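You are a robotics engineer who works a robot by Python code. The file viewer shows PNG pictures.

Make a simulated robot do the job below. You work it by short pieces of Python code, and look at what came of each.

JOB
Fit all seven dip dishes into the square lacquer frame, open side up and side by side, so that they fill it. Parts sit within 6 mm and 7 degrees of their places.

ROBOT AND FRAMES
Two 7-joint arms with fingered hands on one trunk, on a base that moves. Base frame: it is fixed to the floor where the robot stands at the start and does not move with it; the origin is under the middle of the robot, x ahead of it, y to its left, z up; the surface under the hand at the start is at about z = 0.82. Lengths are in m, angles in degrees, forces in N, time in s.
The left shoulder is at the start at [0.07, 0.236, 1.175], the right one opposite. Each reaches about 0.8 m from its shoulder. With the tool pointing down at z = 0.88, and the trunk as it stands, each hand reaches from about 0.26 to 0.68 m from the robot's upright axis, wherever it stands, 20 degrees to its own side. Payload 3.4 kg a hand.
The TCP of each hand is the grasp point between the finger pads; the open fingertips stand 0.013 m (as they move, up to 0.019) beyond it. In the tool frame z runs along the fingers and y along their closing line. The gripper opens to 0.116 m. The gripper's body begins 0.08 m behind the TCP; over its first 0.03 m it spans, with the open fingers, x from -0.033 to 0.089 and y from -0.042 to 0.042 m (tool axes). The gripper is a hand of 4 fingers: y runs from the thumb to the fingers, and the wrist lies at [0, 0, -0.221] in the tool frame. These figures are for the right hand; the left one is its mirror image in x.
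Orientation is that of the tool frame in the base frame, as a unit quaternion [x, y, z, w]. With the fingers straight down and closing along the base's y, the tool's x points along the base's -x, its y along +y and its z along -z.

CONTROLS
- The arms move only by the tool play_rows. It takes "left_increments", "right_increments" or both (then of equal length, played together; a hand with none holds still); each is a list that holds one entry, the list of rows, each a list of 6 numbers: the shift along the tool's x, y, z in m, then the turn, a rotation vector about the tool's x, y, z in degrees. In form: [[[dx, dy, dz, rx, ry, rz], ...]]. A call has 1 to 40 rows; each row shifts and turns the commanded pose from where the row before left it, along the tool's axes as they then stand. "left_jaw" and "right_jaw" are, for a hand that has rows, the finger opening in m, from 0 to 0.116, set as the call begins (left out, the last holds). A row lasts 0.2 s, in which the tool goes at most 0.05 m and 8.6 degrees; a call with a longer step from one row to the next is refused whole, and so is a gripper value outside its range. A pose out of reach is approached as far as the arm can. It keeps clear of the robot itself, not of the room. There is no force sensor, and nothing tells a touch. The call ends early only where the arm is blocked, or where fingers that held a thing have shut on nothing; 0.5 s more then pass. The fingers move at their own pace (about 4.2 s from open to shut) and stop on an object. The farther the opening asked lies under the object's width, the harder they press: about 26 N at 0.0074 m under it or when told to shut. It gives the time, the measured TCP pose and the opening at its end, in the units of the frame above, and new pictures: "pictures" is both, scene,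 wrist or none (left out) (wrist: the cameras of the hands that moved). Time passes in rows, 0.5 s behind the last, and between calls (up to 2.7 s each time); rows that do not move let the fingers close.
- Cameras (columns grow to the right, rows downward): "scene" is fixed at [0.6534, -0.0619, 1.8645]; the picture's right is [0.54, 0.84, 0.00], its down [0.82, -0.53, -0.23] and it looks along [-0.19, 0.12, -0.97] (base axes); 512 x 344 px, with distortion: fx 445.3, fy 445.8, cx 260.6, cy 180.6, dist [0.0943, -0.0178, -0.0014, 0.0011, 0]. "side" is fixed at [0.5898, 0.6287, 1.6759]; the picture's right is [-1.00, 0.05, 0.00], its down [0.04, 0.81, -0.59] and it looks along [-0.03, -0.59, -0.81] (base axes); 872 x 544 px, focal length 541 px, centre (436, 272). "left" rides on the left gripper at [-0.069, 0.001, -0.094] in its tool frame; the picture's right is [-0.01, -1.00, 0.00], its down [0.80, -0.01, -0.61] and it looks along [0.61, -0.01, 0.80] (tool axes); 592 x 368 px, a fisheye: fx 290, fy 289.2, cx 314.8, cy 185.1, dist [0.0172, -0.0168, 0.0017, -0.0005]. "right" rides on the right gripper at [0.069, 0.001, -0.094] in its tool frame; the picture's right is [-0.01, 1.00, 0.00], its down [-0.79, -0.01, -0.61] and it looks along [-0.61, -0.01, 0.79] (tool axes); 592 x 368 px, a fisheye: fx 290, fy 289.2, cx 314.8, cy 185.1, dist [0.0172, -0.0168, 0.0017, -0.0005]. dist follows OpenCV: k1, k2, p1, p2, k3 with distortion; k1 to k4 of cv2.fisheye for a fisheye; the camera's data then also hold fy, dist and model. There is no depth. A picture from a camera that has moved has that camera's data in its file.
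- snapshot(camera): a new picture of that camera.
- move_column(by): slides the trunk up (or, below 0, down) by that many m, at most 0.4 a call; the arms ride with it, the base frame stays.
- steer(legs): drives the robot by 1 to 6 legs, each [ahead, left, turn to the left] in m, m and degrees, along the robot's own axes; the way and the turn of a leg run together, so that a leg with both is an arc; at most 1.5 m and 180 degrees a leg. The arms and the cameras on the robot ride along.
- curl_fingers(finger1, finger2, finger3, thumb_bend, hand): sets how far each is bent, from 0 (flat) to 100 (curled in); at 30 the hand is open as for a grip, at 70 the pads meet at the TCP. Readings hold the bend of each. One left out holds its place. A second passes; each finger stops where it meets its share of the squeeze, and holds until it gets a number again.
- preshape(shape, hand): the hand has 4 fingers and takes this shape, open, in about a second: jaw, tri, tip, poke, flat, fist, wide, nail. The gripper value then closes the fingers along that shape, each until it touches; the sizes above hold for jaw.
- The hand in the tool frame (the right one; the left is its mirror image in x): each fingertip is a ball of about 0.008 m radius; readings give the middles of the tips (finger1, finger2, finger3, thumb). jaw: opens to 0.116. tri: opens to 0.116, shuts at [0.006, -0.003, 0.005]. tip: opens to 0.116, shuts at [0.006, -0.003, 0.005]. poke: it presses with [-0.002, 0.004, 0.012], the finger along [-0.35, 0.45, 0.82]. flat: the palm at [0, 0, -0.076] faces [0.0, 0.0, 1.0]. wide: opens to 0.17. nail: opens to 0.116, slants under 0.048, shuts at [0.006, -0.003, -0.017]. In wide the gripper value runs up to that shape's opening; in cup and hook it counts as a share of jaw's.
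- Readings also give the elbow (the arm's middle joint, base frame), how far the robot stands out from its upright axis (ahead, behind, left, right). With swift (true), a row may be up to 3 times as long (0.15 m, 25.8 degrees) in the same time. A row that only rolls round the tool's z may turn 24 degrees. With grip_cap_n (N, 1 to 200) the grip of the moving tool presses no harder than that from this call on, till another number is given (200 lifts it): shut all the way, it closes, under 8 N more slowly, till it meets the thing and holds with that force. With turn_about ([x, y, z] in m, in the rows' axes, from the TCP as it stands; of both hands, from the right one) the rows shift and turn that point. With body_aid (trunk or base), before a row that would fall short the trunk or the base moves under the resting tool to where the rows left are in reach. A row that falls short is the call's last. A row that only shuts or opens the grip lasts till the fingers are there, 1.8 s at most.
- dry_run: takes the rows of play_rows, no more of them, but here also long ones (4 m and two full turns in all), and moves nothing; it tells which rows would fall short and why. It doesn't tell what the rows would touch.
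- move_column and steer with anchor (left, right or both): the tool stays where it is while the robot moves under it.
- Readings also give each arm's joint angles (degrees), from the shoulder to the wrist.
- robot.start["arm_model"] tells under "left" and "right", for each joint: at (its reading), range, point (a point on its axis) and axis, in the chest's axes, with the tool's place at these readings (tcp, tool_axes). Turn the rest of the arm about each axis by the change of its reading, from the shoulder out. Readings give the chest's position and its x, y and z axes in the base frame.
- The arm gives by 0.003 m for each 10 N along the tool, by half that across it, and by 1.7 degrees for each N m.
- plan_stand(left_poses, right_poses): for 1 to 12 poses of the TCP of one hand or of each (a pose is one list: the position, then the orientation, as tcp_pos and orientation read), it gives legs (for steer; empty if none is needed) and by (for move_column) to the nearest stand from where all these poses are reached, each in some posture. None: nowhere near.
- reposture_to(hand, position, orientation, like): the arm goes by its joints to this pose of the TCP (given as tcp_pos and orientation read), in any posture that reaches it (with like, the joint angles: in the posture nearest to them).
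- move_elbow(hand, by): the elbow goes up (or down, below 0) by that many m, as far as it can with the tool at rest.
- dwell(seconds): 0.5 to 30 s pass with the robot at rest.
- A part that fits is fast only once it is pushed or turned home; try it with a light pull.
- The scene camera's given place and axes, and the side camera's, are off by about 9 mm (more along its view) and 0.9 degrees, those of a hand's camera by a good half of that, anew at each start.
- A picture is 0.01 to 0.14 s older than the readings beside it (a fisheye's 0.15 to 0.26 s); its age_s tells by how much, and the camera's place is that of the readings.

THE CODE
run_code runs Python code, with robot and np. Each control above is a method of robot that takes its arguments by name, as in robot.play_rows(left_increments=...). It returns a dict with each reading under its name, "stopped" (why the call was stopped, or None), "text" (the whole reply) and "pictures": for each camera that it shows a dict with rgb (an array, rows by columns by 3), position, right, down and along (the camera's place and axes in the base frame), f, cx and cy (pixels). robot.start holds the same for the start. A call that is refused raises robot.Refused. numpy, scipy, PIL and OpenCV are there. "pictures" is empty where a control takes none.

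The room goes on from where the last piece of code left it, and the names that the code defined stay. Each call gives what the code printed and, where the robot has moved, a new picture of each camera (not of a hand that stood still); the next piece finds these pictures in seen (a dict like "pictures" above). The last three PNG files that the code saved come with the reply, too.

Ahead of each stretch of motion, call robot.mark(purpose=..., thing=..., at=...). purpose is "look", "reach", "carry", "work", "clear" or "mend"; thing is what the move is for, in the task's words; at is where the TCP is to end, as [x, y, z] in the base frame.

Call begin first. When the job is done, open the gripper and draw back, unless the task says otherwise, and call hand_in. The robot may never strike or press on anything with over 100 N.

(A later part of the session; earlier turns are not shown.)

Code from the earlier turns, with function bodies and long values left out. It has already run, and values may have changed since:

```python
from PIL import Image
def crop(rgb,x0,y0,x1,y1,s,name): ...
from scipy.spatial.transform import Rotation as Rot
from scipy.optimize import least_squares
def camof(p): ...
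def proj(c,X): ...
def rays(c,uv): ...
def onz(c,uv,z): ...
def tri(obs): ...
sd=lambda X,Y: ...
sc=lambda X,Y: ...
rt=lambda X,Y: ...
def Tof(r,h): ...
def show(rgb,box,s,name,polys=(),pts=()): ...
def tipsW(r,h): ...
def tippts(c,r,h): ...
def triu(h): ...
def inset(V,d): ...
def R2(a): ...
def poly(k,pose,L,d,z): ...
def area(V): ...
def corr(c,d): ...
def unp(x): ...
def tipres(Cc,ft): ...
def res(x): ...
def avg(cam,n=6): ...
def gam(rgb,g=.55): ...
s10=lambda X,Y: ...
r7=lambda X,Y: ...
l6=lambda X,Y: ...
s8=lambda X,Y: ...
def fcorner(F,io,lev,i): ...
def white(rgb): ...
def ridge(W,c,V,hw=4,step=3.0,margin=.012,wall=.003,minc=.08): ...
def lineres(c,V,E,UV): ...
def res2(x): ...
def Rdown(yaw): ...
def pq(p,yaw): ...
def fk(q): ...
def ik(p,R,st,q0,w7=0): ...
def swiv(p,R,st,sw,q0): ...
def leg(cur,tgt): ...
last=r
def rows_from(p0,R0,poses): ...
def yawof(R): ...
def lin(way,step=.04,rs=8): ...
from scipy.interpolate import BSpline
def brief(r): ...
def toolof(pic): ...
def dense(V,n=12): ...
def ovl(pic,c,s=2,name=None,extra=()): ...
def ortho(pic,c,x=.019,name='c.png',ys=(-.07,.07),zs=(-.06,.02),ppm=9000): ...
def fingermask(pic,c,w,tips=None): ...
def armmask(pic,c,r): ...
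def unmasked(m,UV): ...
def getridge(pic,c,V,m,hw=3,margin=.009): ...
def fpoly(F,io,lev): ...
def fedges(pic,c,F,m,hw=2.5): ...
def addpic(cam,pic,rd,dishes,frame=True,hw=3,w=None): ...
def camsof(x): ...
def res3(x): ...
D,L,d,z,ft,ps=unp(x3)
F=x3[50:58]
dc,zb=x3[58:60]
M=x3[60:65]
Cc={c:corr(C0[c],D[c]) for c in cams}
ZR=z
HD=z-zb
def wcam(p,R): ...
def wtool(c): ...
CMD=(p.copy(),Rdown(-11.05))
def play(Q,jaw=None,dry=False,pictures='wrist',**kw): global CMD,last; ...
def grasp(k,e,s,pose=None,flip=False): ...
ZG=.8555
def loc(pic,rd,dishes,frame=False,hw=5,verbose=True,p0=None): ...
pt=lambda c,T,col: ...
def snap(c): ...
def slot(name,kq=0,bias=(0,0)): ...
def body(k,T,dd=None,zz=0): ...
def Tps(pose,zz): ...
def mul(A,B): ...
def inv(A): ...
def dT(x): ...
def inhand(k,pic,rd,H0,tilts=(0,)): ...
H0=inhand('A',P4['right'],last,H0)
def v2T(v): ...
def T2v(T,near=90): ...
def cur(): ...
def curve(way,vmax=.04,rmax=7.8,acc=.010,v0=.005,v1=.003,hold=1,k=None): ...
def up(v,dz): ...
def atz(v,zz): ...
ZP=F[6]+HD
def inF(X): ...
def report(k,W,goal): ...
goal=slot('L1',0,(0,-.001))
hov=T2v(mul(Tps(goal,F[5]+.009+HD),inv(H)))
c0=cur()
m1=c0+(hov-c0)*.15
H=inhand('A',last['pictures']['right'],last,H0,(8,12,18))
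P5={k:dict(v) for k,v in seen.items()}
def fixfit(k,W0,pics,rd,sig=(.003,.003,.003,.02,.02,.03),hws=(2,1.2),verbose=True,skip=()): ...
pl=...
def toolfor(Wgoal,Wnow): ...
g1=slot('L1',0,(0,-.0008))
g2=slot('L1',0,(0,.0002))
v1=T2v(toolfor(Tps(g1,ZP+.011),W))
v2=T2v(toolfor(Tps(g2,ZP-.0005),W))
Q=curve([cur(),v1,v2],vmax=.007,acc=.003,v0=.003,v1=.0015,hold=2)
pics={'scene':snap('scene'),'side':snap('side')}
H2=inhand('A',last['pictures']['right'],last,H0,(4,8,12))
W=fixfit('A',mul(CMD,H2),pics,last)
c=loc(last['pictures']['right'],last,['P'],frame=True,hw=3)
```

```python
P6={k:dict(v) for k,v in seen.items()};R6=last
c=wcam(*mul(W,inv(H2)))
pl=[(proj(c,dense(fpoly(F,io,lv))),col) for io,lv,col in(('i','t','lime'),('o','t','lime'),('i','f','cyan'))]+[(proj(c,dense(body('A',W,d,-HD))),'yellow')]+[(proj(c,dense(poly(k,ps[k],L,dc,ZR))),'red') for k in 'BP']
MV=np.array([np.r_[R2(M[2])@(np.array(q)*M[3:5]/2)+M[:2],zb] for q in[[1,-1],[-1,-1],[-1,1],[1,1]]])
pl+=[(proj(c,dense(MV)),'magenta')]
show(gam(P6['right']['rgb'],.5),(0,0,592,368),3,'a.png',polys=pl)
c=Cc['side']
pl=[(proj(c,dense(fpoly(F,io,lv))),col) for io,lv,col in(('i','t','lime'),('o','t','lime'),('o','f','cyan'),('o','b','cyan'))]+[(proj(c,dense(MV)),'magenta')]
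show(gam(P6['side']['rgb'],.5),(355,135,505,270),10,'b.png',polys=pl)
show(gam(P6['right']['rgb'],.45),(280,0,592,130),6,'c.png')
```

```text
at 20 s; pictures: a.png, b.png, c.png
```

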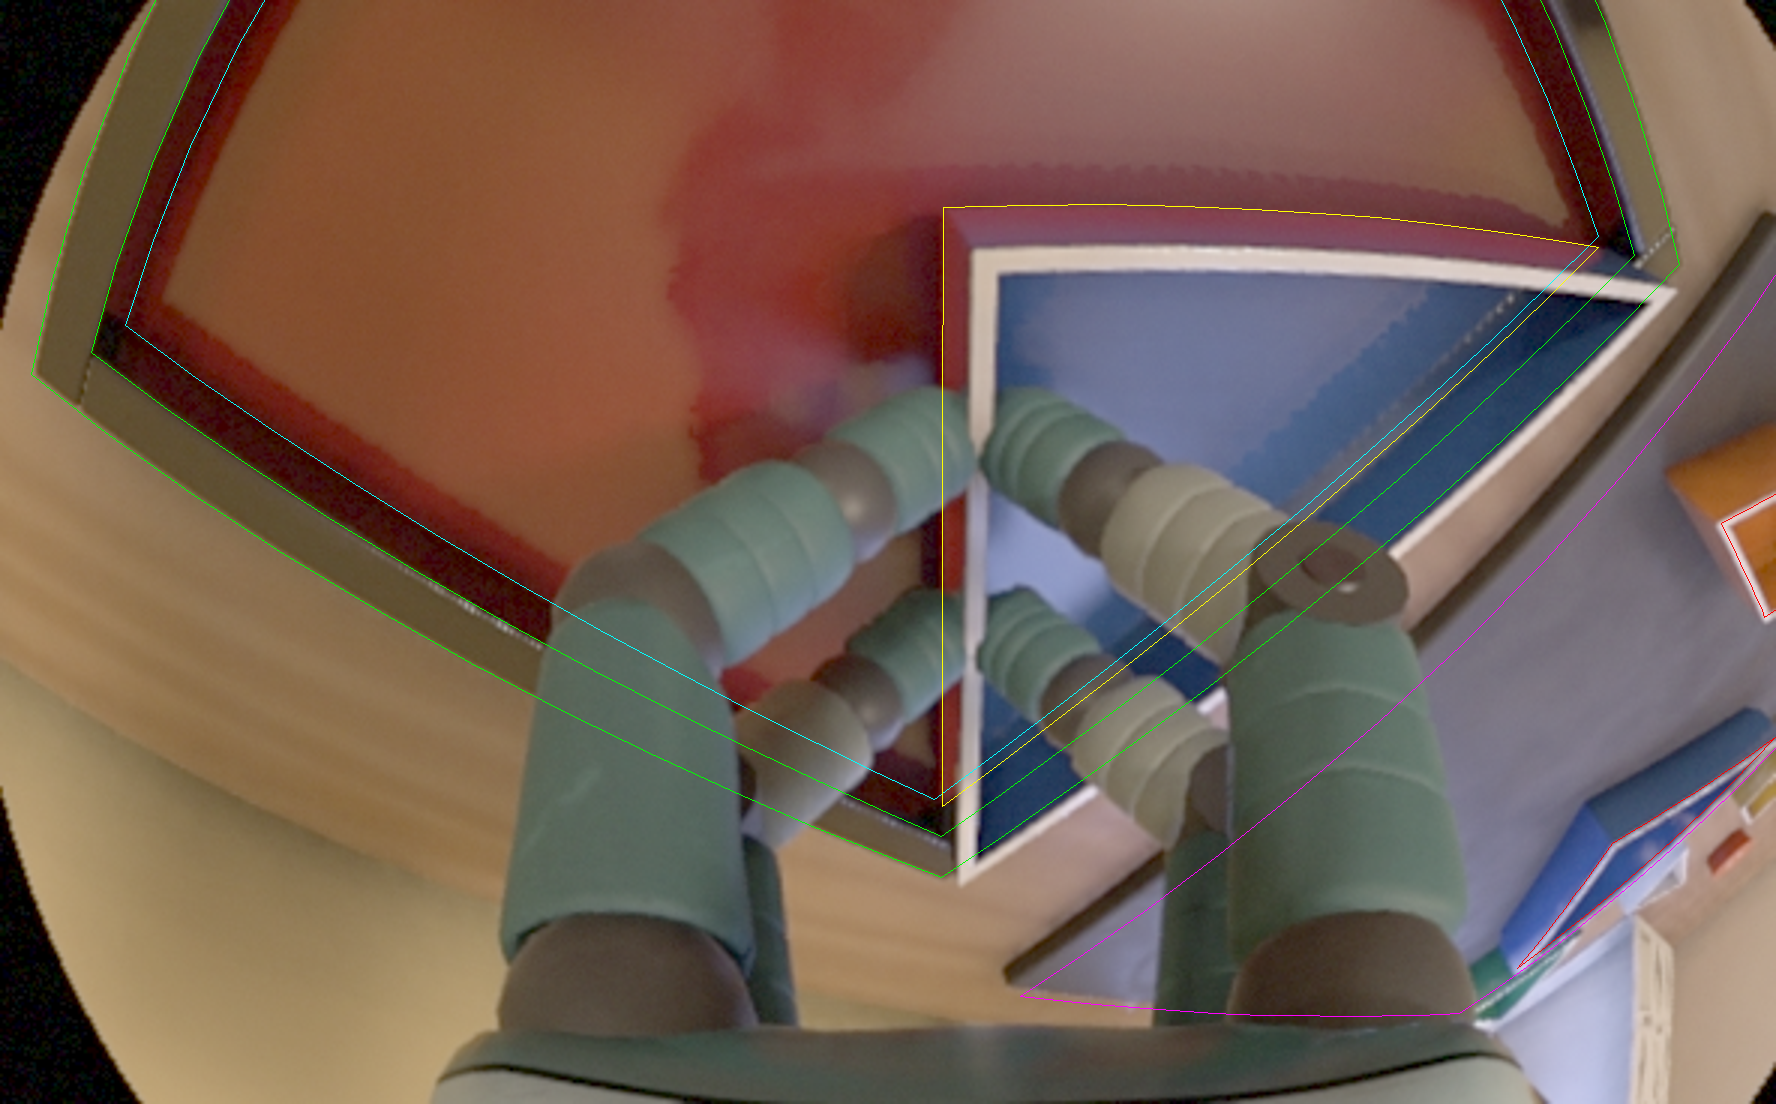

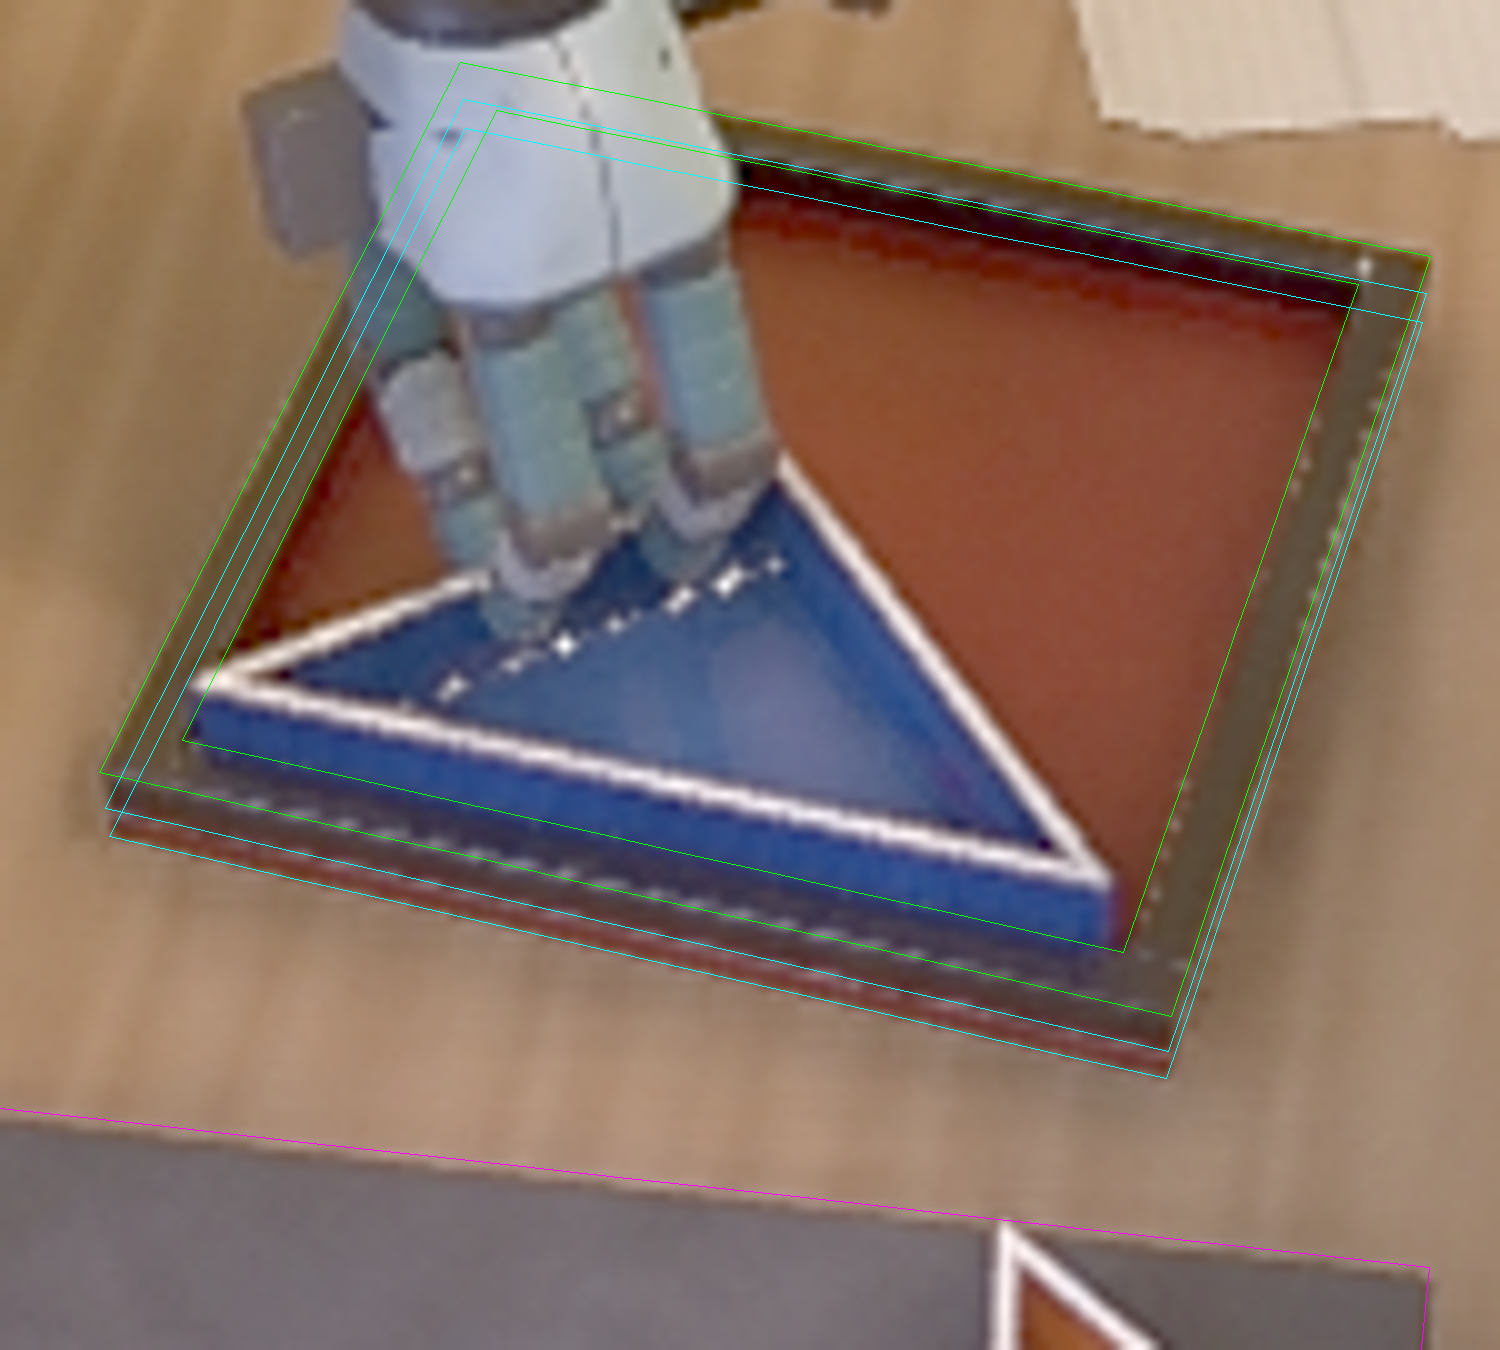

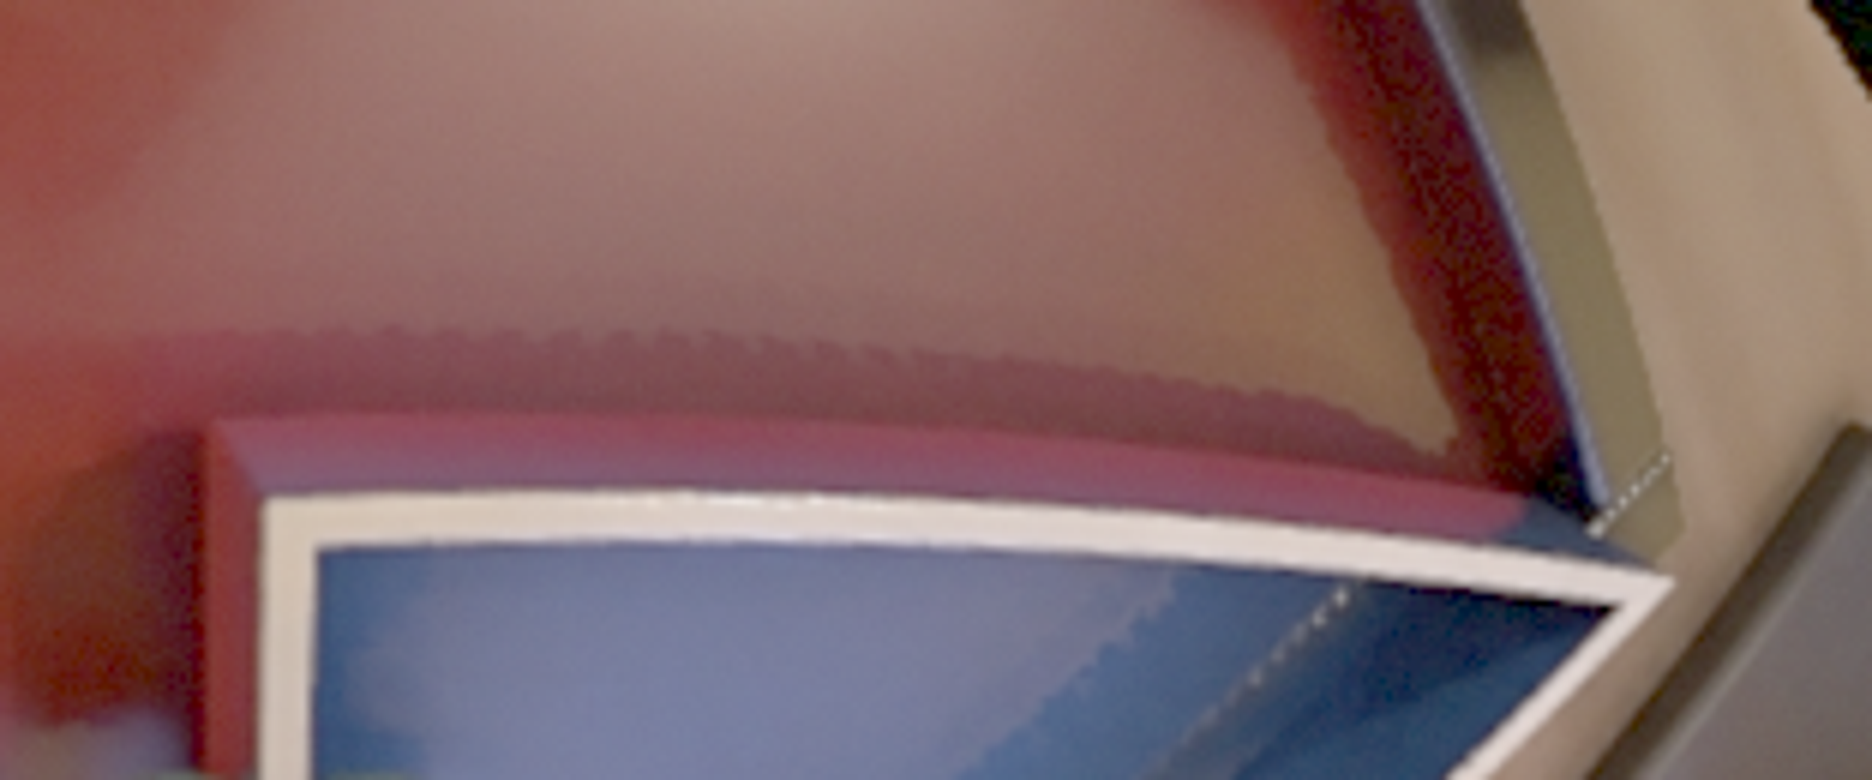

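```python
HD=ZR-F[6];ZP=ZR
c0=cur()
robot.mark(purpose='clear',thing='large blue triangular dip dish',at=[float(c0[0]),float(c0[1]),.888])
c1=up(c0,.0045);c2=atz(c0,.888);c2[4:]*=.7
Q=[v2T(c1)]*4+curve([c1,c2],v0=.006,v1=.012,hold=0)
r=play(Q,jaw=.016,pictures=None)
def both(): return {'scene':snap('scene'),'side':snap('side')}
def settle(k,W0,goal,pics=None,skip=()):
    pics=pics or both()
    W=fixfit(k,W0,pics,last,skip=skip);report(k,W,goal)
    W0=Tps(np.r_[W[0][:2],Rot.from_matrix(W[1]).as_euler('ZYX')[0]],ZP)
    W=fixfit(k,W0,pics,last,sig=(.003,.003,.0001,.0005,.0005,.03),hws=(1.2,),verbose=False,skip=skip);report(k+'',W,goal)
    ps[k]=np.r_[W[0][:2],Rot.from_matrix(W[1]).as_euler('ZYX')[0]];return W
ps_start={k:v.copy() for k,v in ps.items()}
WA=settle('A',W,slot('L1'))
```

```text
stop None t 21.5 p [ 0.6012 -0.1781  0.887 ] yaw 25.19 z-axis [-0.0651  0.1081 -0.992 ] w 0.015 jaw bend [64.0, 64.0, 64.0, 65.0] 
 tips [[0.0184, 0.0155, 0.0054], [-0.0189, 0.0166, 0.0039], [-0.0191, -0.0162, 0.0057], [0.0183, -0.0162, 0.0047]] 
 q [97.9, 139.2, -100.8, 81.7, -89.4, 87.9, 57.2] elbow [0.3187, -0.1363, 1.143] chest [0.0627, 0.2345, 1.1748]
 read-cmd mm [ 0.5869  0.3702 -1.    ] deg [-0.11  0.24  0.08] rows 7
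fixfit A {'scene': [7, 24, 14], 'side': [11, 24, 17]} inl 97 sd [0.11 0.09 0.13 0.2  0.15 0.07]
A off goal (frame axes) mm [ 0.35 -0.3  -0.13] deg [ 0.19 -0.07  0.23] 
 bottom corners [[0.6, 1.9, -0.4], [96.6, 98.7, -0.0], [-96.2, 97.9, -0.0]]
A off goal (frame axes) mm [ 0.39 -0.28 -0.04] deg [ 0.   -0.    0.24] 
 bottom corners [[0.7, 1.8, -0.0], [96.7, 98.7, -0.0], [-96.2, 97.8, -0.0]]
at 22 s; pictures: scene, right, side
```

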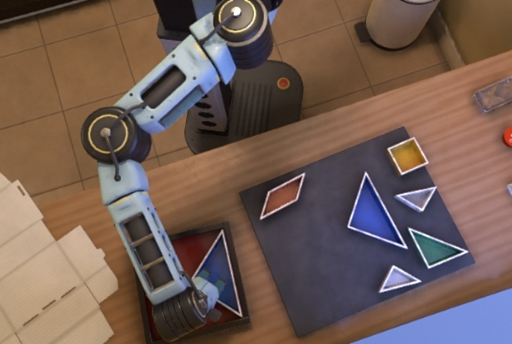

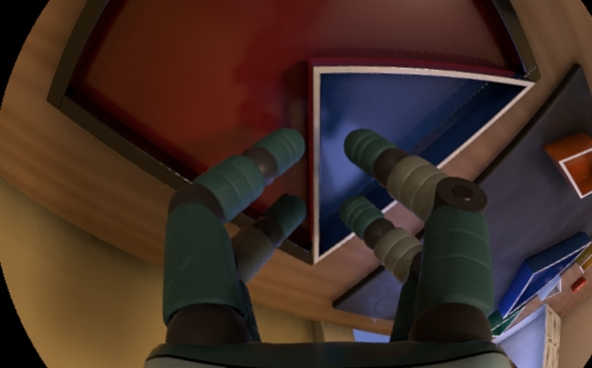

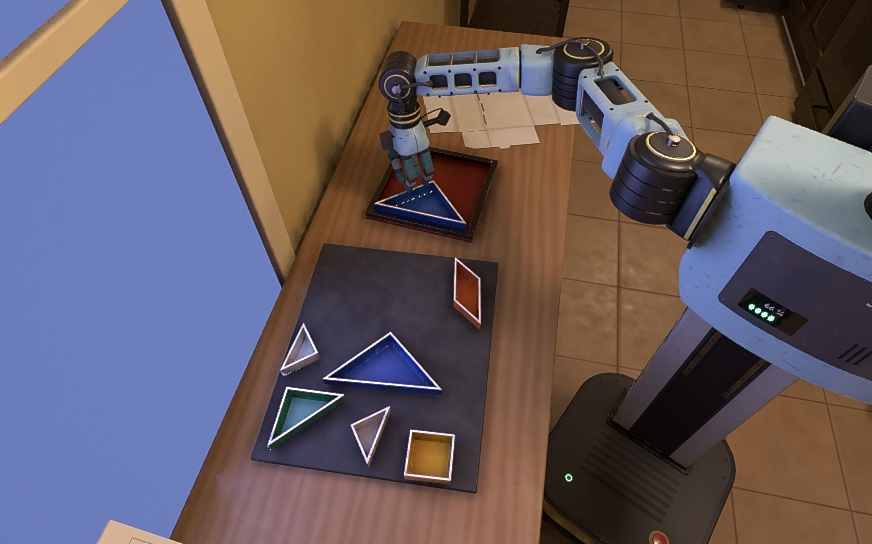

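```python
def elen(k,e): V=poly(k,np.zeros(3),L,dc,0);return np.linalg.norm(V[(e+1)%len(V)]-V[e])
def dry_way(way):
    Q=[]
    for a,b in zip(way[:-1],way[1:]):
        a=up(a,0);b=up(b,0);n=int(np.ceil(max(np.linalg.norm(b[:3]-a[:3])/.12,abs(b[3]-a[3])/40,1)));Q+=[v2T(v) for v in np.linspace(a,b,n+1)[1:]]
    return robot.dry_run(right_increments=[rows_from(*CMD,Q)])['text'].split('\nright fingertips')[0]
def plan(k,e,s,flip,name,tilt,kq=0,turn=None):
    g,yw=grasp(k,e,s,flip=flip);sl=slot(name,kq)
    if turn is not None:
        per={'Q':90,'P':180}.get(k,360);t=np.degrees(sl[2]-ps[k][2]);t+=per*np.round((turn-t)/per);sl[2]=ps[k][2]+np.radians(t)
    t=(np.degrees(sl[2]-ps[k][2])+180)%360-180;gp,_=grasp(k,e,s,sl)
    return np.r_[g,ZG,yw,0,0],np.r_[gp,ZG+.001,yw+t,tilt*(1 if flip else -1),0],sl
opts={'B hyp':plan('B',1,elen('B',1)/2,True,'L2',7),'B leg':plan('B',2,-.045,False,'L2',9),
'P e0 +76':plan('P',0,-.036,False,'P',3,turn=76),'P e2 -104':plan('P',2,-.036,True,'P',3,turn=-104),'P e0 -104':plan('P',0,-.036,False,'P',3,turn=-104),
'T leg':plan('T',2,-.019,False,'S2',2),'S leg':plan('S',0,.019,True,'S1',2),'S hyp':plan('S',1,elen('S',1)/2,False,'S1',2),
'Q':plan('Q',0,elen('Q',0)/2,False,'Q',3,turn=-55),'G':plan('G',2,-.032,True,'G',4)}
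for n,(a,b,sl) in opts.items():
    print(n,a.round(3),b.round(3),'\n   ',dry_way([cur(),atz(a,.90),a,atz(a,.90),atz(b,.90),b]))
```

```text
B hyp [ 0.664  0.255  0.856 -8.761  0.     0.   ] [ 0.466 -0.167  0.856 70.103  7.     0.   ] 
    right hand would fall short: row 9, 10, 11 (row 9: joint 2 at its end (1 is at the shoulder); short by 0.056 m and 10.0 degrees; another posture of the arm reaches the last pose; with body_aid the robot looks for a place from which the rows are in reach)
B leg [  0.624   0.199   0.856 -53.761   0.      0.   ] [ 0.513 -0.218  0.856 25.103 -9.     0.   ] 
    right hand would fall short: row 4, 6 (row 4: joint 2, 7 at its end (1 is at the shoulder); short by 0.017 m and 3.0 degrees; another posture of the arm reaches the last pose; with body_aid the robot looks for a place from which the rows are in reach)
P e0 +76 [ 0.532  0.066  0.856 84.444  0.     0.   ] [  0.527  -0.246   0.856 160.103  -3.      0.   ] 
    right hand would fall short: row 6, 7 (row 6: joint 2 at its end (1 is at the shoulder); short by 0.022 m and 6.0 degrees; another posture of the arm reaches the last pose; with body_aid the robot looks for a place from which the rows are in reach)
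P e2 -104 [ 0.49   0.094  0.856 84.444  0.     0.   ] [  0.527  -0.246   0.856 -19.897   3.      0.   ] 
    right hand would fall short: row 3, 4, 5, 6, 7, 8, 9 (row 3: joint 4 at its end (1 is at the shoulder); short by 0.032 m and 6.0 degrees; another posture of the arm reaches the last pose; with body_aid the robot looks for a place from which the rows are in reach)
P e0 -104 [ 0.532  0.066  0.856 84.444  0.     0.   ] [  0.489  -0.279   0.856 -19.897  -3.      0.   ] 
    right hand would fall short: row 6, 7, 8 (row 6: joint 2 at its end (1 is at the shoulder); short by 0.055 m and 17.0 degrees; another posture of the arm reaches the last pose; with body_aid the robot looks for a place from which the rows are in reach)
T leg [ 0.693  0.314  0.856 23.826  0.     0.   ] [  0.564  -0.221   0.856 115.103  -2.      0.   ] 
    every row is in reach
S leg [  0.782   0.176   0.856 116.272   0.      0.   ] [  0.633  -0.189   0.856 115.103   2.      0.   ] 
    every row is in reach
S hyp [ 0.814  0.179  0.856 71.272  0.     0.   ] [ 0.666 -0.186  0.856 70.103 -2.     0.   ] 
    every row is in reach
Q [ 0.624  0.367  0.856 80.453  0.     0.   ] [ 0.618 -0.247  0.856 25.103 -3.     0.   ] 
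    every row is in reach
G [  0.785   0.26    0.856 169.046   0.      0.   ] [  0.585  -0.314   0.856 160.103   4.      0.   ] 
    every row is in reach
at 22 s; pictures: scene, side
```

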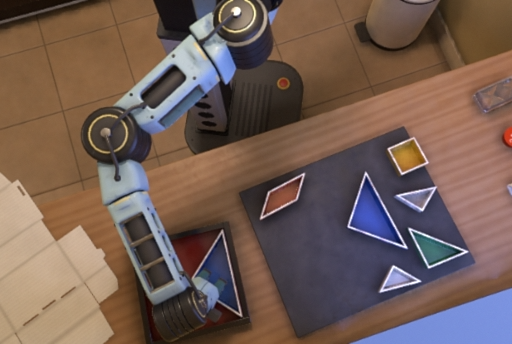

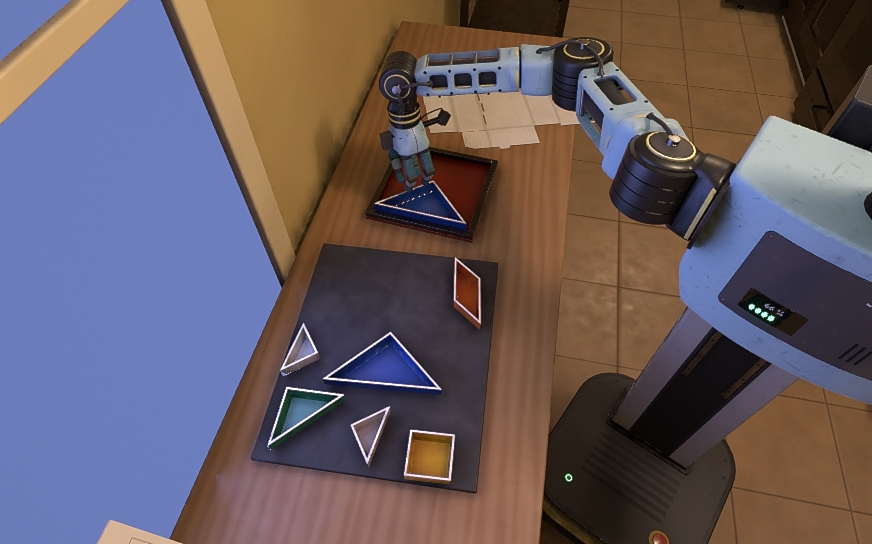

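```python
def dry_way(way,st=.04,rs=8.5):
    Q=[]
    for a,b in zip(way[:-1],way[1:]):
        a=up(a,0);b=up(b,0);n=int(np.ceil(max(np.linalg.norm(b[:3]-a[:3])/st,abs(b[3]-a[3])/rs,1)));Q+=[v2T(v) for v in np.linspace(a,b,n+1)[1:]]
    return len(Q),robot.dry_run(right_increments=[rows_from(*CMD,Q)])['text'].split('\nright fingertips')[0]
opts['B leg']=plan('B',2,-.045,True,'L2',9)
opts['B k-1 leg']=plan('B',0,.045,False,'L1',9,kq=-1)
opts['P short']=plan('P',1,.03,False,'P',4,turn=76)
for n in('B hyp','B leg','B k-1 leg','P e0 +76','P e0 -104'):
    a,b,sl=opts[n]
    print(n,a.round(3),b.round(3),'\n   ',dry_way([cur(),atz(a,.90),a,atz(a,.90),atz(b,.90),b]))
stn=[.0635,.235,49.5,0]
for n in('B hyp','B leg','P e0 +76'):
    b=opts[n][1];T=v2T(b);print(n)
    q=np.array([100,140,-100,90,-90,90,50.])
    for sw in(90,105,120,135,150,165):
        q=swiv(T[0],T[1],stn,sw,q);print('  U',sw,q.round(0))
    q=np.array([-30,20,80,90,-130,100,30.])
    for sw in(20,35,50,65):
        q=swiv(T[0],T[1],stn,sw,q);print('  D',sw,q.round(0))
```

```text
B hyp [ 0.664  0.255  0.856 -8.761  0.     0.   ] [ 0.466 -0.167  0.856 70.103  7.     0.   ] 
    (29, 'right hand would fall short: row 23, 24, 25, 26, 27 (row 23: joint 2 at its end (1 is at the shoulder); short by 0.018 m and 3.0 degrees; another posture of the arm reaches the last pose; with body_aid the robot looks for a place from which the rows are in reach)')
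B leg [  0.624   0.199   0.856 126.239   0.      0.   ] [  0.513  -0.218   0.856 205.103   9.      0.   ] 
    (29, 'every row is in reach')
B k-1 leg [ 0.686  0.189  0.856 36.239  0.     0.   ] [  0.58   -0.242   0.856 -64.897  -9.      0.   ] 
    (28, 'every row is in reach')
P e0 +76 [ 0.532  0.066  0.856 84.444  0.     0.   ] [  0.527  -0.246   0.856 160.103  -3.      0.   ] 
    (22, 'right hand would fall short: row 14, 15, 16, 17, 18, 19, 20 (row 14: joint 2 at its end (1 is at the shoulder); short by 0.022 m and 6.0 degrees; another posture of the arm reaches the last pose; with body_aid the robot looks for a place from which the rows are in reach)')
P e0 -104 [ 0.532  0.066  0.856 84.444  0.     0.   ] [  0.489  -0.279   0.856 -19.897  -3.      0.   ] 
    (26, 'right hand would fall short: row 14, 15, 16, 17 (row 14: joint 2 at its end (1 is at the shoulder); short by 0.018 m and 5.0 degrees; another posture of the arm reaches the last pose; with body_aid the robot looks for a place from which the rows are in reach)')
B hyp
  U 90 [  97.  176. -106.  119. -106.   74.   15.]
  U 105 [  84.  172. -111.  119.  -98.   62.   17.]
  U 120 [  72.  167. -115.  119.  -90.   49.   19.]
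  U 135 [  59.  161. -118.  119.  -81.   37.   17.]
  U 150 [  46.  154. -120.  119.  -66.   25.   10.]
  U 165 [  33.  147. -120.  119.  -37.   16.  -12.]
  D 20 [ -21.    3.  105.  119. -153.  119.  -20.]
  D 35 [ -34.    0.   98.  119. -140.  112.   -9.]
  D 50 [ -47.   -1.   92.  119. -129.  103.   -0.]
  D 65 [ -61.   -1.   85.  119. -119.   93.    7.]
B leg
  U 90 [ 100.  154. -103.   86.  -91.   87. -132.]
  U 105 [  88.  151. -108.   86.  -80.   77. -133.]
  U 120 [  76.  147. -113.   86.  -68.   68. -136.]
  U 135 [  64.  143. -117.   86.  -54.   59. -141.]
  U 150 [  52.  137. -119.   86.  -38.   52. -150.]
  U 165 [  39.  132. -120.   86.  -19.   47. -161.]
  D 20 [ -26.   26.  103.   86. -154.  124. -157.]
  D 35 [ -38.   24.   98.   86. -138.  118. -147.]
  D 50 [ -49.   23.   92.   86. -124.  111. -140.]
  D 65 [ -61.   24.   86.   86. -111.  102. -136.]
P e0 +76
  U 90 [  99.  154. -103.   89. -101.   81.  -83.]
  U 105 [  87.  151. -108.   89.  -91.   71.  -82.]
  U 120 [  75.  147. -112.   89.  -79.   61.  -83.]
  U 135 [  63.  143. -115.   89.  -66.   52.  -87.]
  U 150 [  50.  138. -117.   89.  -50.   43.  -94.]
  U 165 [  36.  133. -118.   89.  -29.   37. -106.]
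  D 20 [ -25.   25.  102.   89. -161.  116. -113.]
  D 35 [ -37.   23.   96.   89. -146.  111. -103.]
  D 50 [ -49.   23.   91.   89. -132.  105.  -95.]
  D 65 [ -61.   23.   85.   89. -120.   97.  -89.]
at 22 s; pictures: scene, side
```

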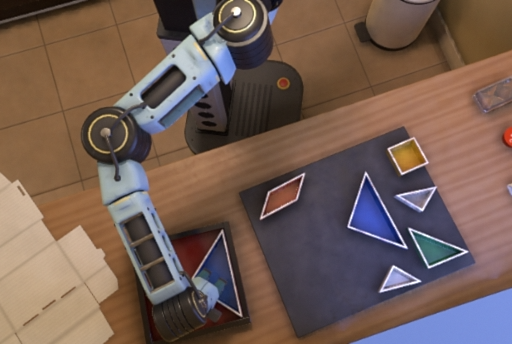

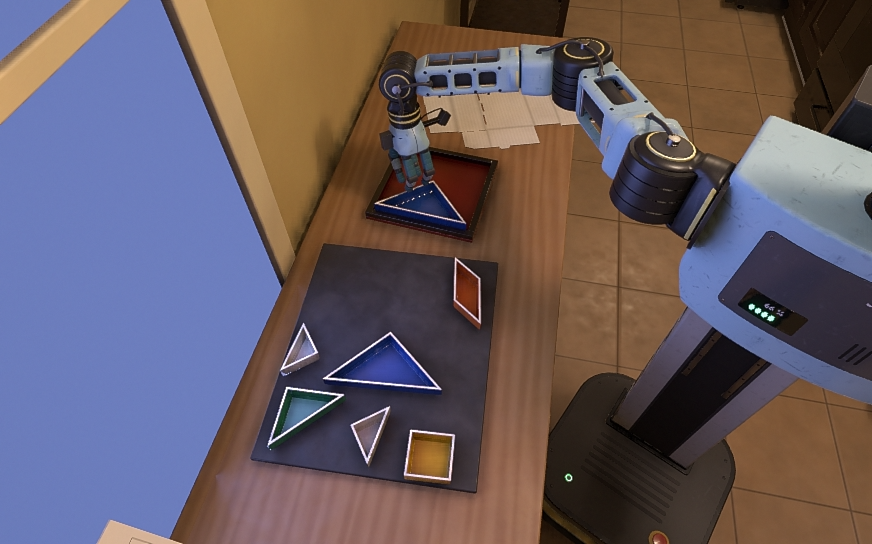

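```python
def reach(a,thing,zc=.90,jaw=None,via=None,go=True):
    c0=cur();way=[c0,atz(c0+(a-c0)*.1,zc)]+([] if via is None else [np.r_[via,zc,(c0[3:]+a[3:])/2]])+[atz(a,zc+.003),atz(a,.875),a]
    Q=curve(way,vmax=.045,rmax=8.2,v0=.01,v1=.003,hold=1)
    bad=[T2v(T).round(3) for T in Q if T[0][2]<.882 and np.linalg.norm(T[0][:2]-a[:2])>.001]
    t=play(Q,dry=True);print(t,len(Q),bad)
    if go and t=='every row is in reach' and not bad:
        robot.mark(purpose='reach',thing=thing,at=[float(v) for v in a[:3]]);play(Q,jaw=jaw);return True
a,b,goal=opts['B leg'];a=atz(a,.8548)
if reach(a,'large blue triangular dip dish'):
    H0=mul(inv(CMD),Tps(ps['B'],ZR));H1=inhand('B',last['pictures']['right'],last,H0)
```

```text
every row is in reach 18 []
stop None t 25.6 p [0.6223 0.1991 0.8543] yaw 126.00 z-axis [ 0.0027  0.0009 -1.    ] w 0.015 jaw bend [64.0, 64.0, 64.0, 65.0] 
 tips [[0.0184, 0.0155, 0.0054], [-0.0189, 0.0166, 0.0039], [-0.0191, -0.0162, 0.0057], [0.0183, -0.0162, 0.0047]] 
 q [90.7, 99.9, -108.8, 116.4, -98.5, 73.6, 31.2] elbow [0.4834, -0.0579, 1.1676] chest [0.0641, 0.2344, 1.1746]
 read-cmd mm [-1.237   0.1047 -0.5   ] deg [ 0.05 -0.15 -0.24] rows 18
inhand d mm [1.97 1.72 0.42] deg [ 0.25 -0.19 -0.12] inl 61 / 61 [24 13 24] sd [0.12 0.02 0.29 0.17 0.14 0.04]
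at 26 s; pictures: scene, right, side
```

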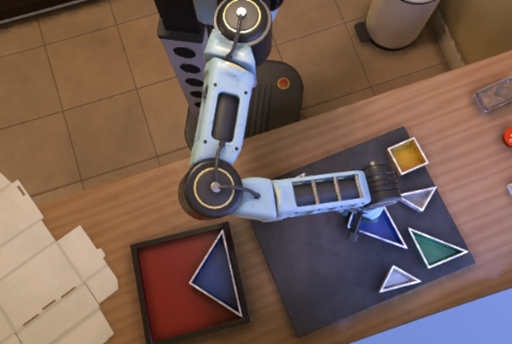

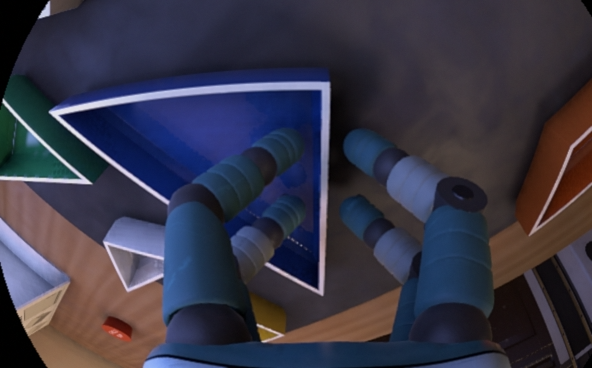

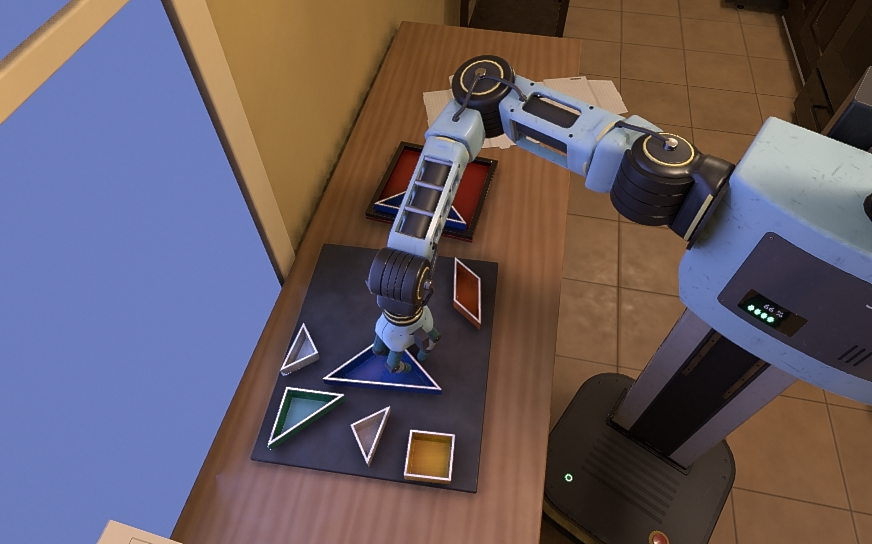

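```python
r=play([CMD],jaw=0.0)
H0=inhand('B',last['pictures']['right'],last,H1)
robot.mark(purpose='carry',thing='large blue triangular dip dish',at=[float(v) for v in b[:3]])
c0=cur();c1=up(c0,.015);c1[4]=9.5;c2=up(c1,.025)
r=play(curve([c0,c1,c2],vmax=.016,rmax=4,acc=.005,v0=.003,v1=.006,hold=0))
H=inhand('B',last['pictures']['right'],last,H0,(-4,-8,-12,-18))
W=mul(CMD,H);print(Rot.from_matrix(W[1]).as_euler('ZYX',degrees=True),body('B',W,d,-HD))
```

```text
stop None t 27.1 p [0.6226 0.199  0.854 ] yaw 126.00 z-axis [ 0.0027  0.0009 -1.    ] w 0.0002 jaw bend [70.0, 70.0, 71.0, 71.0] 
 tips [[0.0189, 0.0085, 0.0043], [-0.0196, 0.008, 0.0057], [-0.0193, -0.0061, 0.0045], [0.0191, -0.0051, 0.0039]] 
 q [90.7, 99.9, -108.8, 116.4, -98.6, 73.5, 31.2] elbow [0.4834, -0.0579, 1.1676] chest [0.0643, 0.2345, 1.1745]
 read-cmd mm [-0.937   0.0047 -0.8   ] deg [ 0.05 -0.15 -0.24] rows 1
inhand d mm [-0.65  1.78 -0.82] deg [-0.21  0.11  0.7 ] inl 50 / 50 [24 13 13] sd [0.14 0.04 0.31 0.2  0.16 0.05]
stop None t 28.6 p [0.6232 0.1994 0.8943] yaw 126.21 z-axis [ 0.1307  0.0946 -0.9869] w 0.0002 jaw bend [70.0, 70.0, 71.0, 70.0] 
 tips [[0.0189, 0.0085, 0.0043], [-0.0184, 0.0079, 0.0043], [-0.0193, -0.0063, 0.0047], [0.0182, -0.0057, 0.0051]] 
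 q [96.1, 109.5, -107.0, 125.8, -103.3, 74.1, 31.8] elbow [0.4503, -0.0894, 1.1595] chest [0.0643, 0.2344, 1.1749]
 read-cmd mm [-0.337   0.4047 -0.5   ] deg [-0.17  0.14 -0.04] rows 5
inhand d mm [ 0.13 -0.5   0.06] deg [-4.42 -0.2   0.22] inl 50 / 51 [24 13 14] sd [0.12 0.03 0.26 0.16 0.13 0.05]
[170.3401   3.3615  -3.879 ] [[0.6493 0.1589 0.8718]
 [0.76   0.2376 0.884 ]
 [0.5702 0.2699 0.8727]]
at 29 s; pictures: scene, right, side
```

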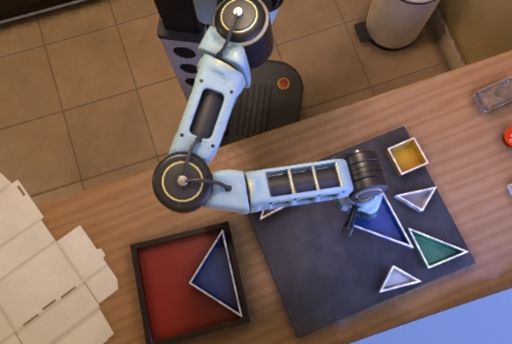

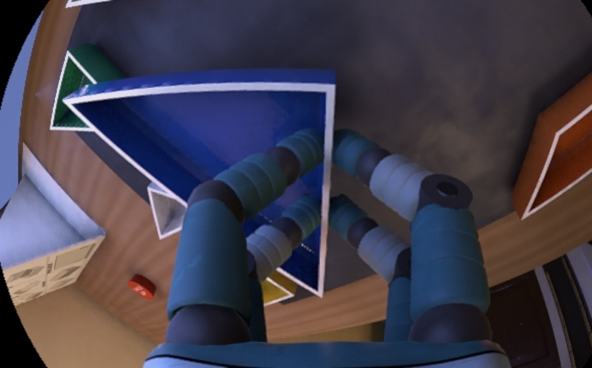

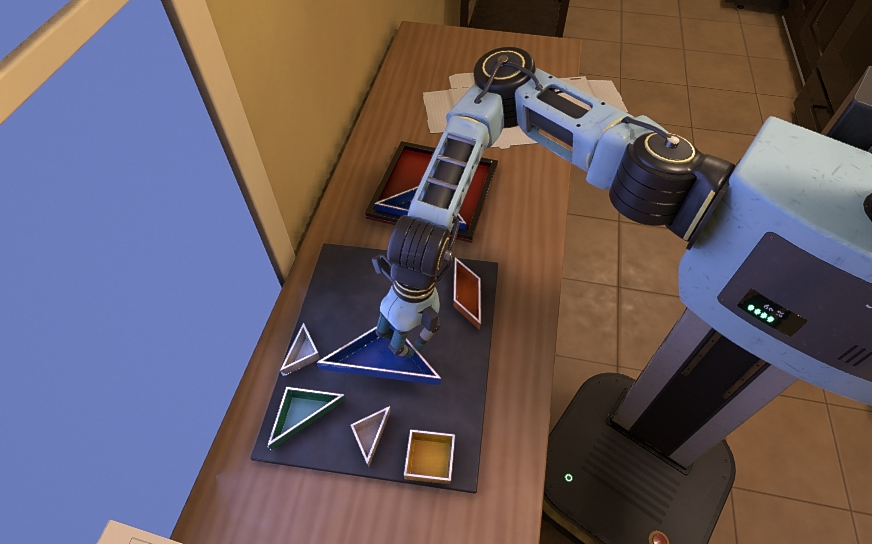

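```python
def carry(k,H,goal,via=None,clear=.005,zc=.014,off=np.zeros(3),go=True,vmax=.036):
    hov=T2v(mul(Tps(goal,ZP+HD+clear),inv(H)));hov[:3]-=off;c0=cur();zt=hov[2]-clear+zc
    m=(c0+hov)/2;m[4:]=hov[4:]
    if via is not None: m[:2]=via
    Q=curve([c0,atz(m,zt+.002),atz(hov,zt),hov],vmax=vmax,acc=.007,v0=.006,v1=.002,hold=2)
    lo=[round(float(body(k,mul(T,H),d,-HD)[:,2].min()-ZR),3) for T in Q];t=play(Q,dry=True);print(t,hov,lo)
    if go and t=='every row is in reach' and min(lo)>.003: play(Q);return True
def measure(k,H,goal,others=(),skip=()):
    H=inhand(k,last['pictures']['right'],last,H,(0,-2,2));report(k,mul(Tof(last,'right'),H),goal)
    W=fixfit(k,mul(Tof(last,'right'),H),both(),last,skip=skip);report(k,W,goal)
    return H,W
goal=slot('L2')
if carry('B',H,goal,via=[.64,-.08]): H,W=measure('B',H,goal)
```

```text
every row is in reach [  0.5102  -0.2159   0.8866 205.9121   4.377    0.2907] [0.013, 0.013, 0.013, 0.013, 0.014, 0.014, 0.015, 0.015, 0.015, 0.015, 0.015, 0.015, 0.014, 0.013, 0.011, 0.008, 0.005, 0.005, 0.005]
stop None t 32.5 p [ 0.5108 -0.2179  0.8858] yaw -154.19 z-axis [-0.0295  0.0752 -0.9967] w 0.0002 jaw bend [70.0, 70.0, 71.0, 70.0] 
 tips [[0.0189, 0.0085, 0.0043], [-0.0191, 0.007, 0.0039], [-0.0193, -0.0063, 0.0047], [0.0182, -0.0057, 0.0051]] 
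 q [53.4, 146.1, -113.4, 93.2, -48.8, 52.7, -142.6] elbow [0.3043, -0.1167, 1.2912] chest [0.0619, 0.2334, 1.1745]
 read-cmd mm [ 0.6139 -1.9799 -0.7849] deg [ 0.25  0.05 -0.12] rows 19
inhand d mm [-0.04 -0.43  0.2 ] deg [-2.64 -0.08 -0.06] inl 42 / 42 [24 13  5] sd [0.14 0.04 0.32 0.18 0.14 0.06]
B off goal (frame axes) mm [ 0.83 -1.23 29.5 ] deg [-2.16 -1.03 -0.07] 
 bottom corners [[-0.5, -2.1, 31.4], [-96.7, 94.4, 25.8], [-97.0, -98.4, 31.4]]
fixfit B {'scene': [21, 15], 'side': [18, 22, 3]} inl 74 sd [0.1  0.26 0.36 0.33 0.58 0.1 ]
B off goal (frame axes) mm [-0.33  3.75 30.13] deg [-1.63 -4.28  0.25] 
 bottom corners [[-0.5, 4.0, 35.4], [-97.0, 100.0, 27.5], [-96.2, -92.8, 27.8]]
at 33 s; pictures: scene, right, side
```

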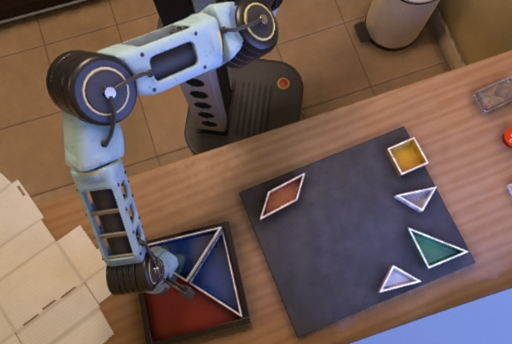

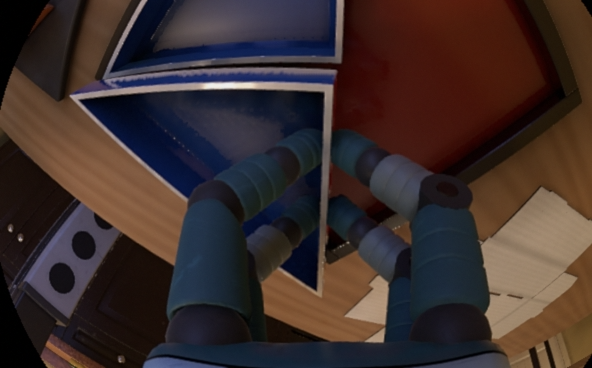

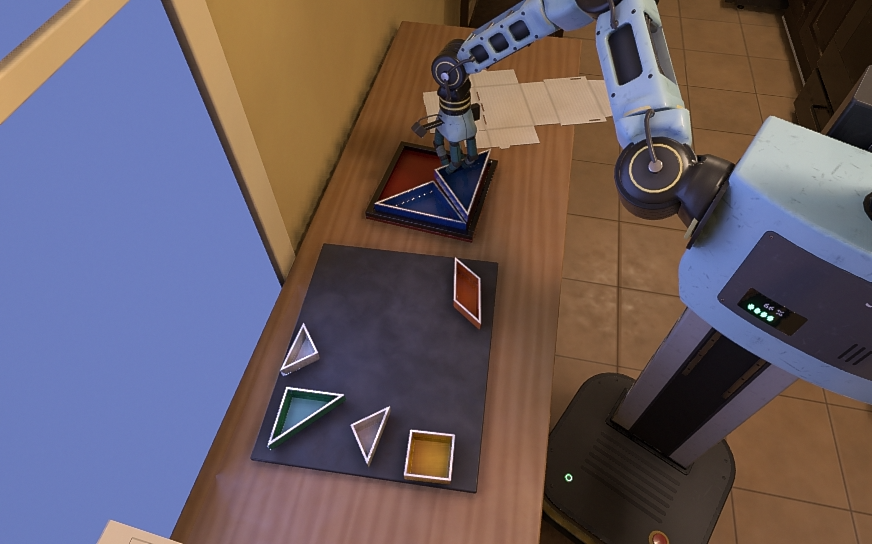

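```python
P7={k:dict(v) for k,v in seen.items()};R7=last
c=loc(P7['right'],last,['A'],frame=True,hw=3);Ww=mul(wtool(c),H);report('B',Ww,goal)
c2=loc(P7['right'],last,['A'],frame=False,hw=3);report('B',mul(wtool(c2),H),goal)
W=fixfit('B',mul(Tof(last,'right'),H),P7,last,sig=(.002,.002,.001,.004,.004,.01),skip=(0,));report('B',W,goal)
def overlay(k,W,c,pics,placed):
    def pls(c,full): 
        pl=[(proj(c,dense(fpoly(F,io,lv))),col) for io,lv,col in(('i','t','lime'),('o','t','lime'))]+[(proj(c,dense(poly(j,ps[j],L,dc,ZR))),'red') for j in placed]
        if k: pl+=[(proj(c,dense(body(k,W))),'magenta')]+([(proj(c,dense(body(k,W,d,-.0225))),'yellow')] if full else [])
        return pl
    show(gam(pics['right']['rgb'],.55),(0,0,592,368),3,'a.png',polys=pls(c,1))
    i1=show(gam(pics['scene']['rgb'],.7),(125,214,260,344),6,None,polys=pls(Cc['scene'],0));i2=show(gam(pics['side']['rgb'],.7),(360,120,505,250),6,None,polys=pls(Cc['side'],0))
    Image.fromarray(np.hstack([np.array(i1),np.array(i2)])).save('b.png')
overlay('B',W,wcam(*mul(W,inv(H))),P7,'A')
```

```text
loc [ 0.5125 -0.2146  0.8862] yaw -154.36 [-0.0285  0.0761 -0.9967] n 22 med 0.43  minus read [1.6806 3.3324 0.3882]
B off goal (frame axes) mm [ 1.36  2.56 29.9 ] deg [-2.11 -1.07 -0.24] 
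 bottom corners [[0.0, 1.5, 31.9], [-95.9, 98.3, 26.2], [-96.8, -94.5, 31.7]]
loc [ 0.5108 -0.2179  0.8858] yaw -154.19 [-0.0295  0.0752 -0.9967] n 6 med 0.0  minus read [0. 0. 0.]
B off goal (frame axes) mm [ 0.83 -1.23 29.5 ] deg [-2.16 -1.03 -0.07] 
 bottom corners [[-0.5, -2.1, 31.4], [-96.7, 94.4, 25.8], [-97.0, -98.4, 31.4]]
fixfit B {'scene': [0, 15], 'side': [0, 22, 3]} inl 40 sd [0.23 0.67 0.38 0.22 0.22 0.08]
B off goal (frame axes) mm [-0.33  1.14 28.92] deg [-2.11 -1.1  -0.01] 
 bottom corners [[-1.6, 0.4, 30.9], [-97.9, 96.7, 25.3], [-98.1, -96.0, 30.7]]
at 33 s; pictures: a.png, b.png
```

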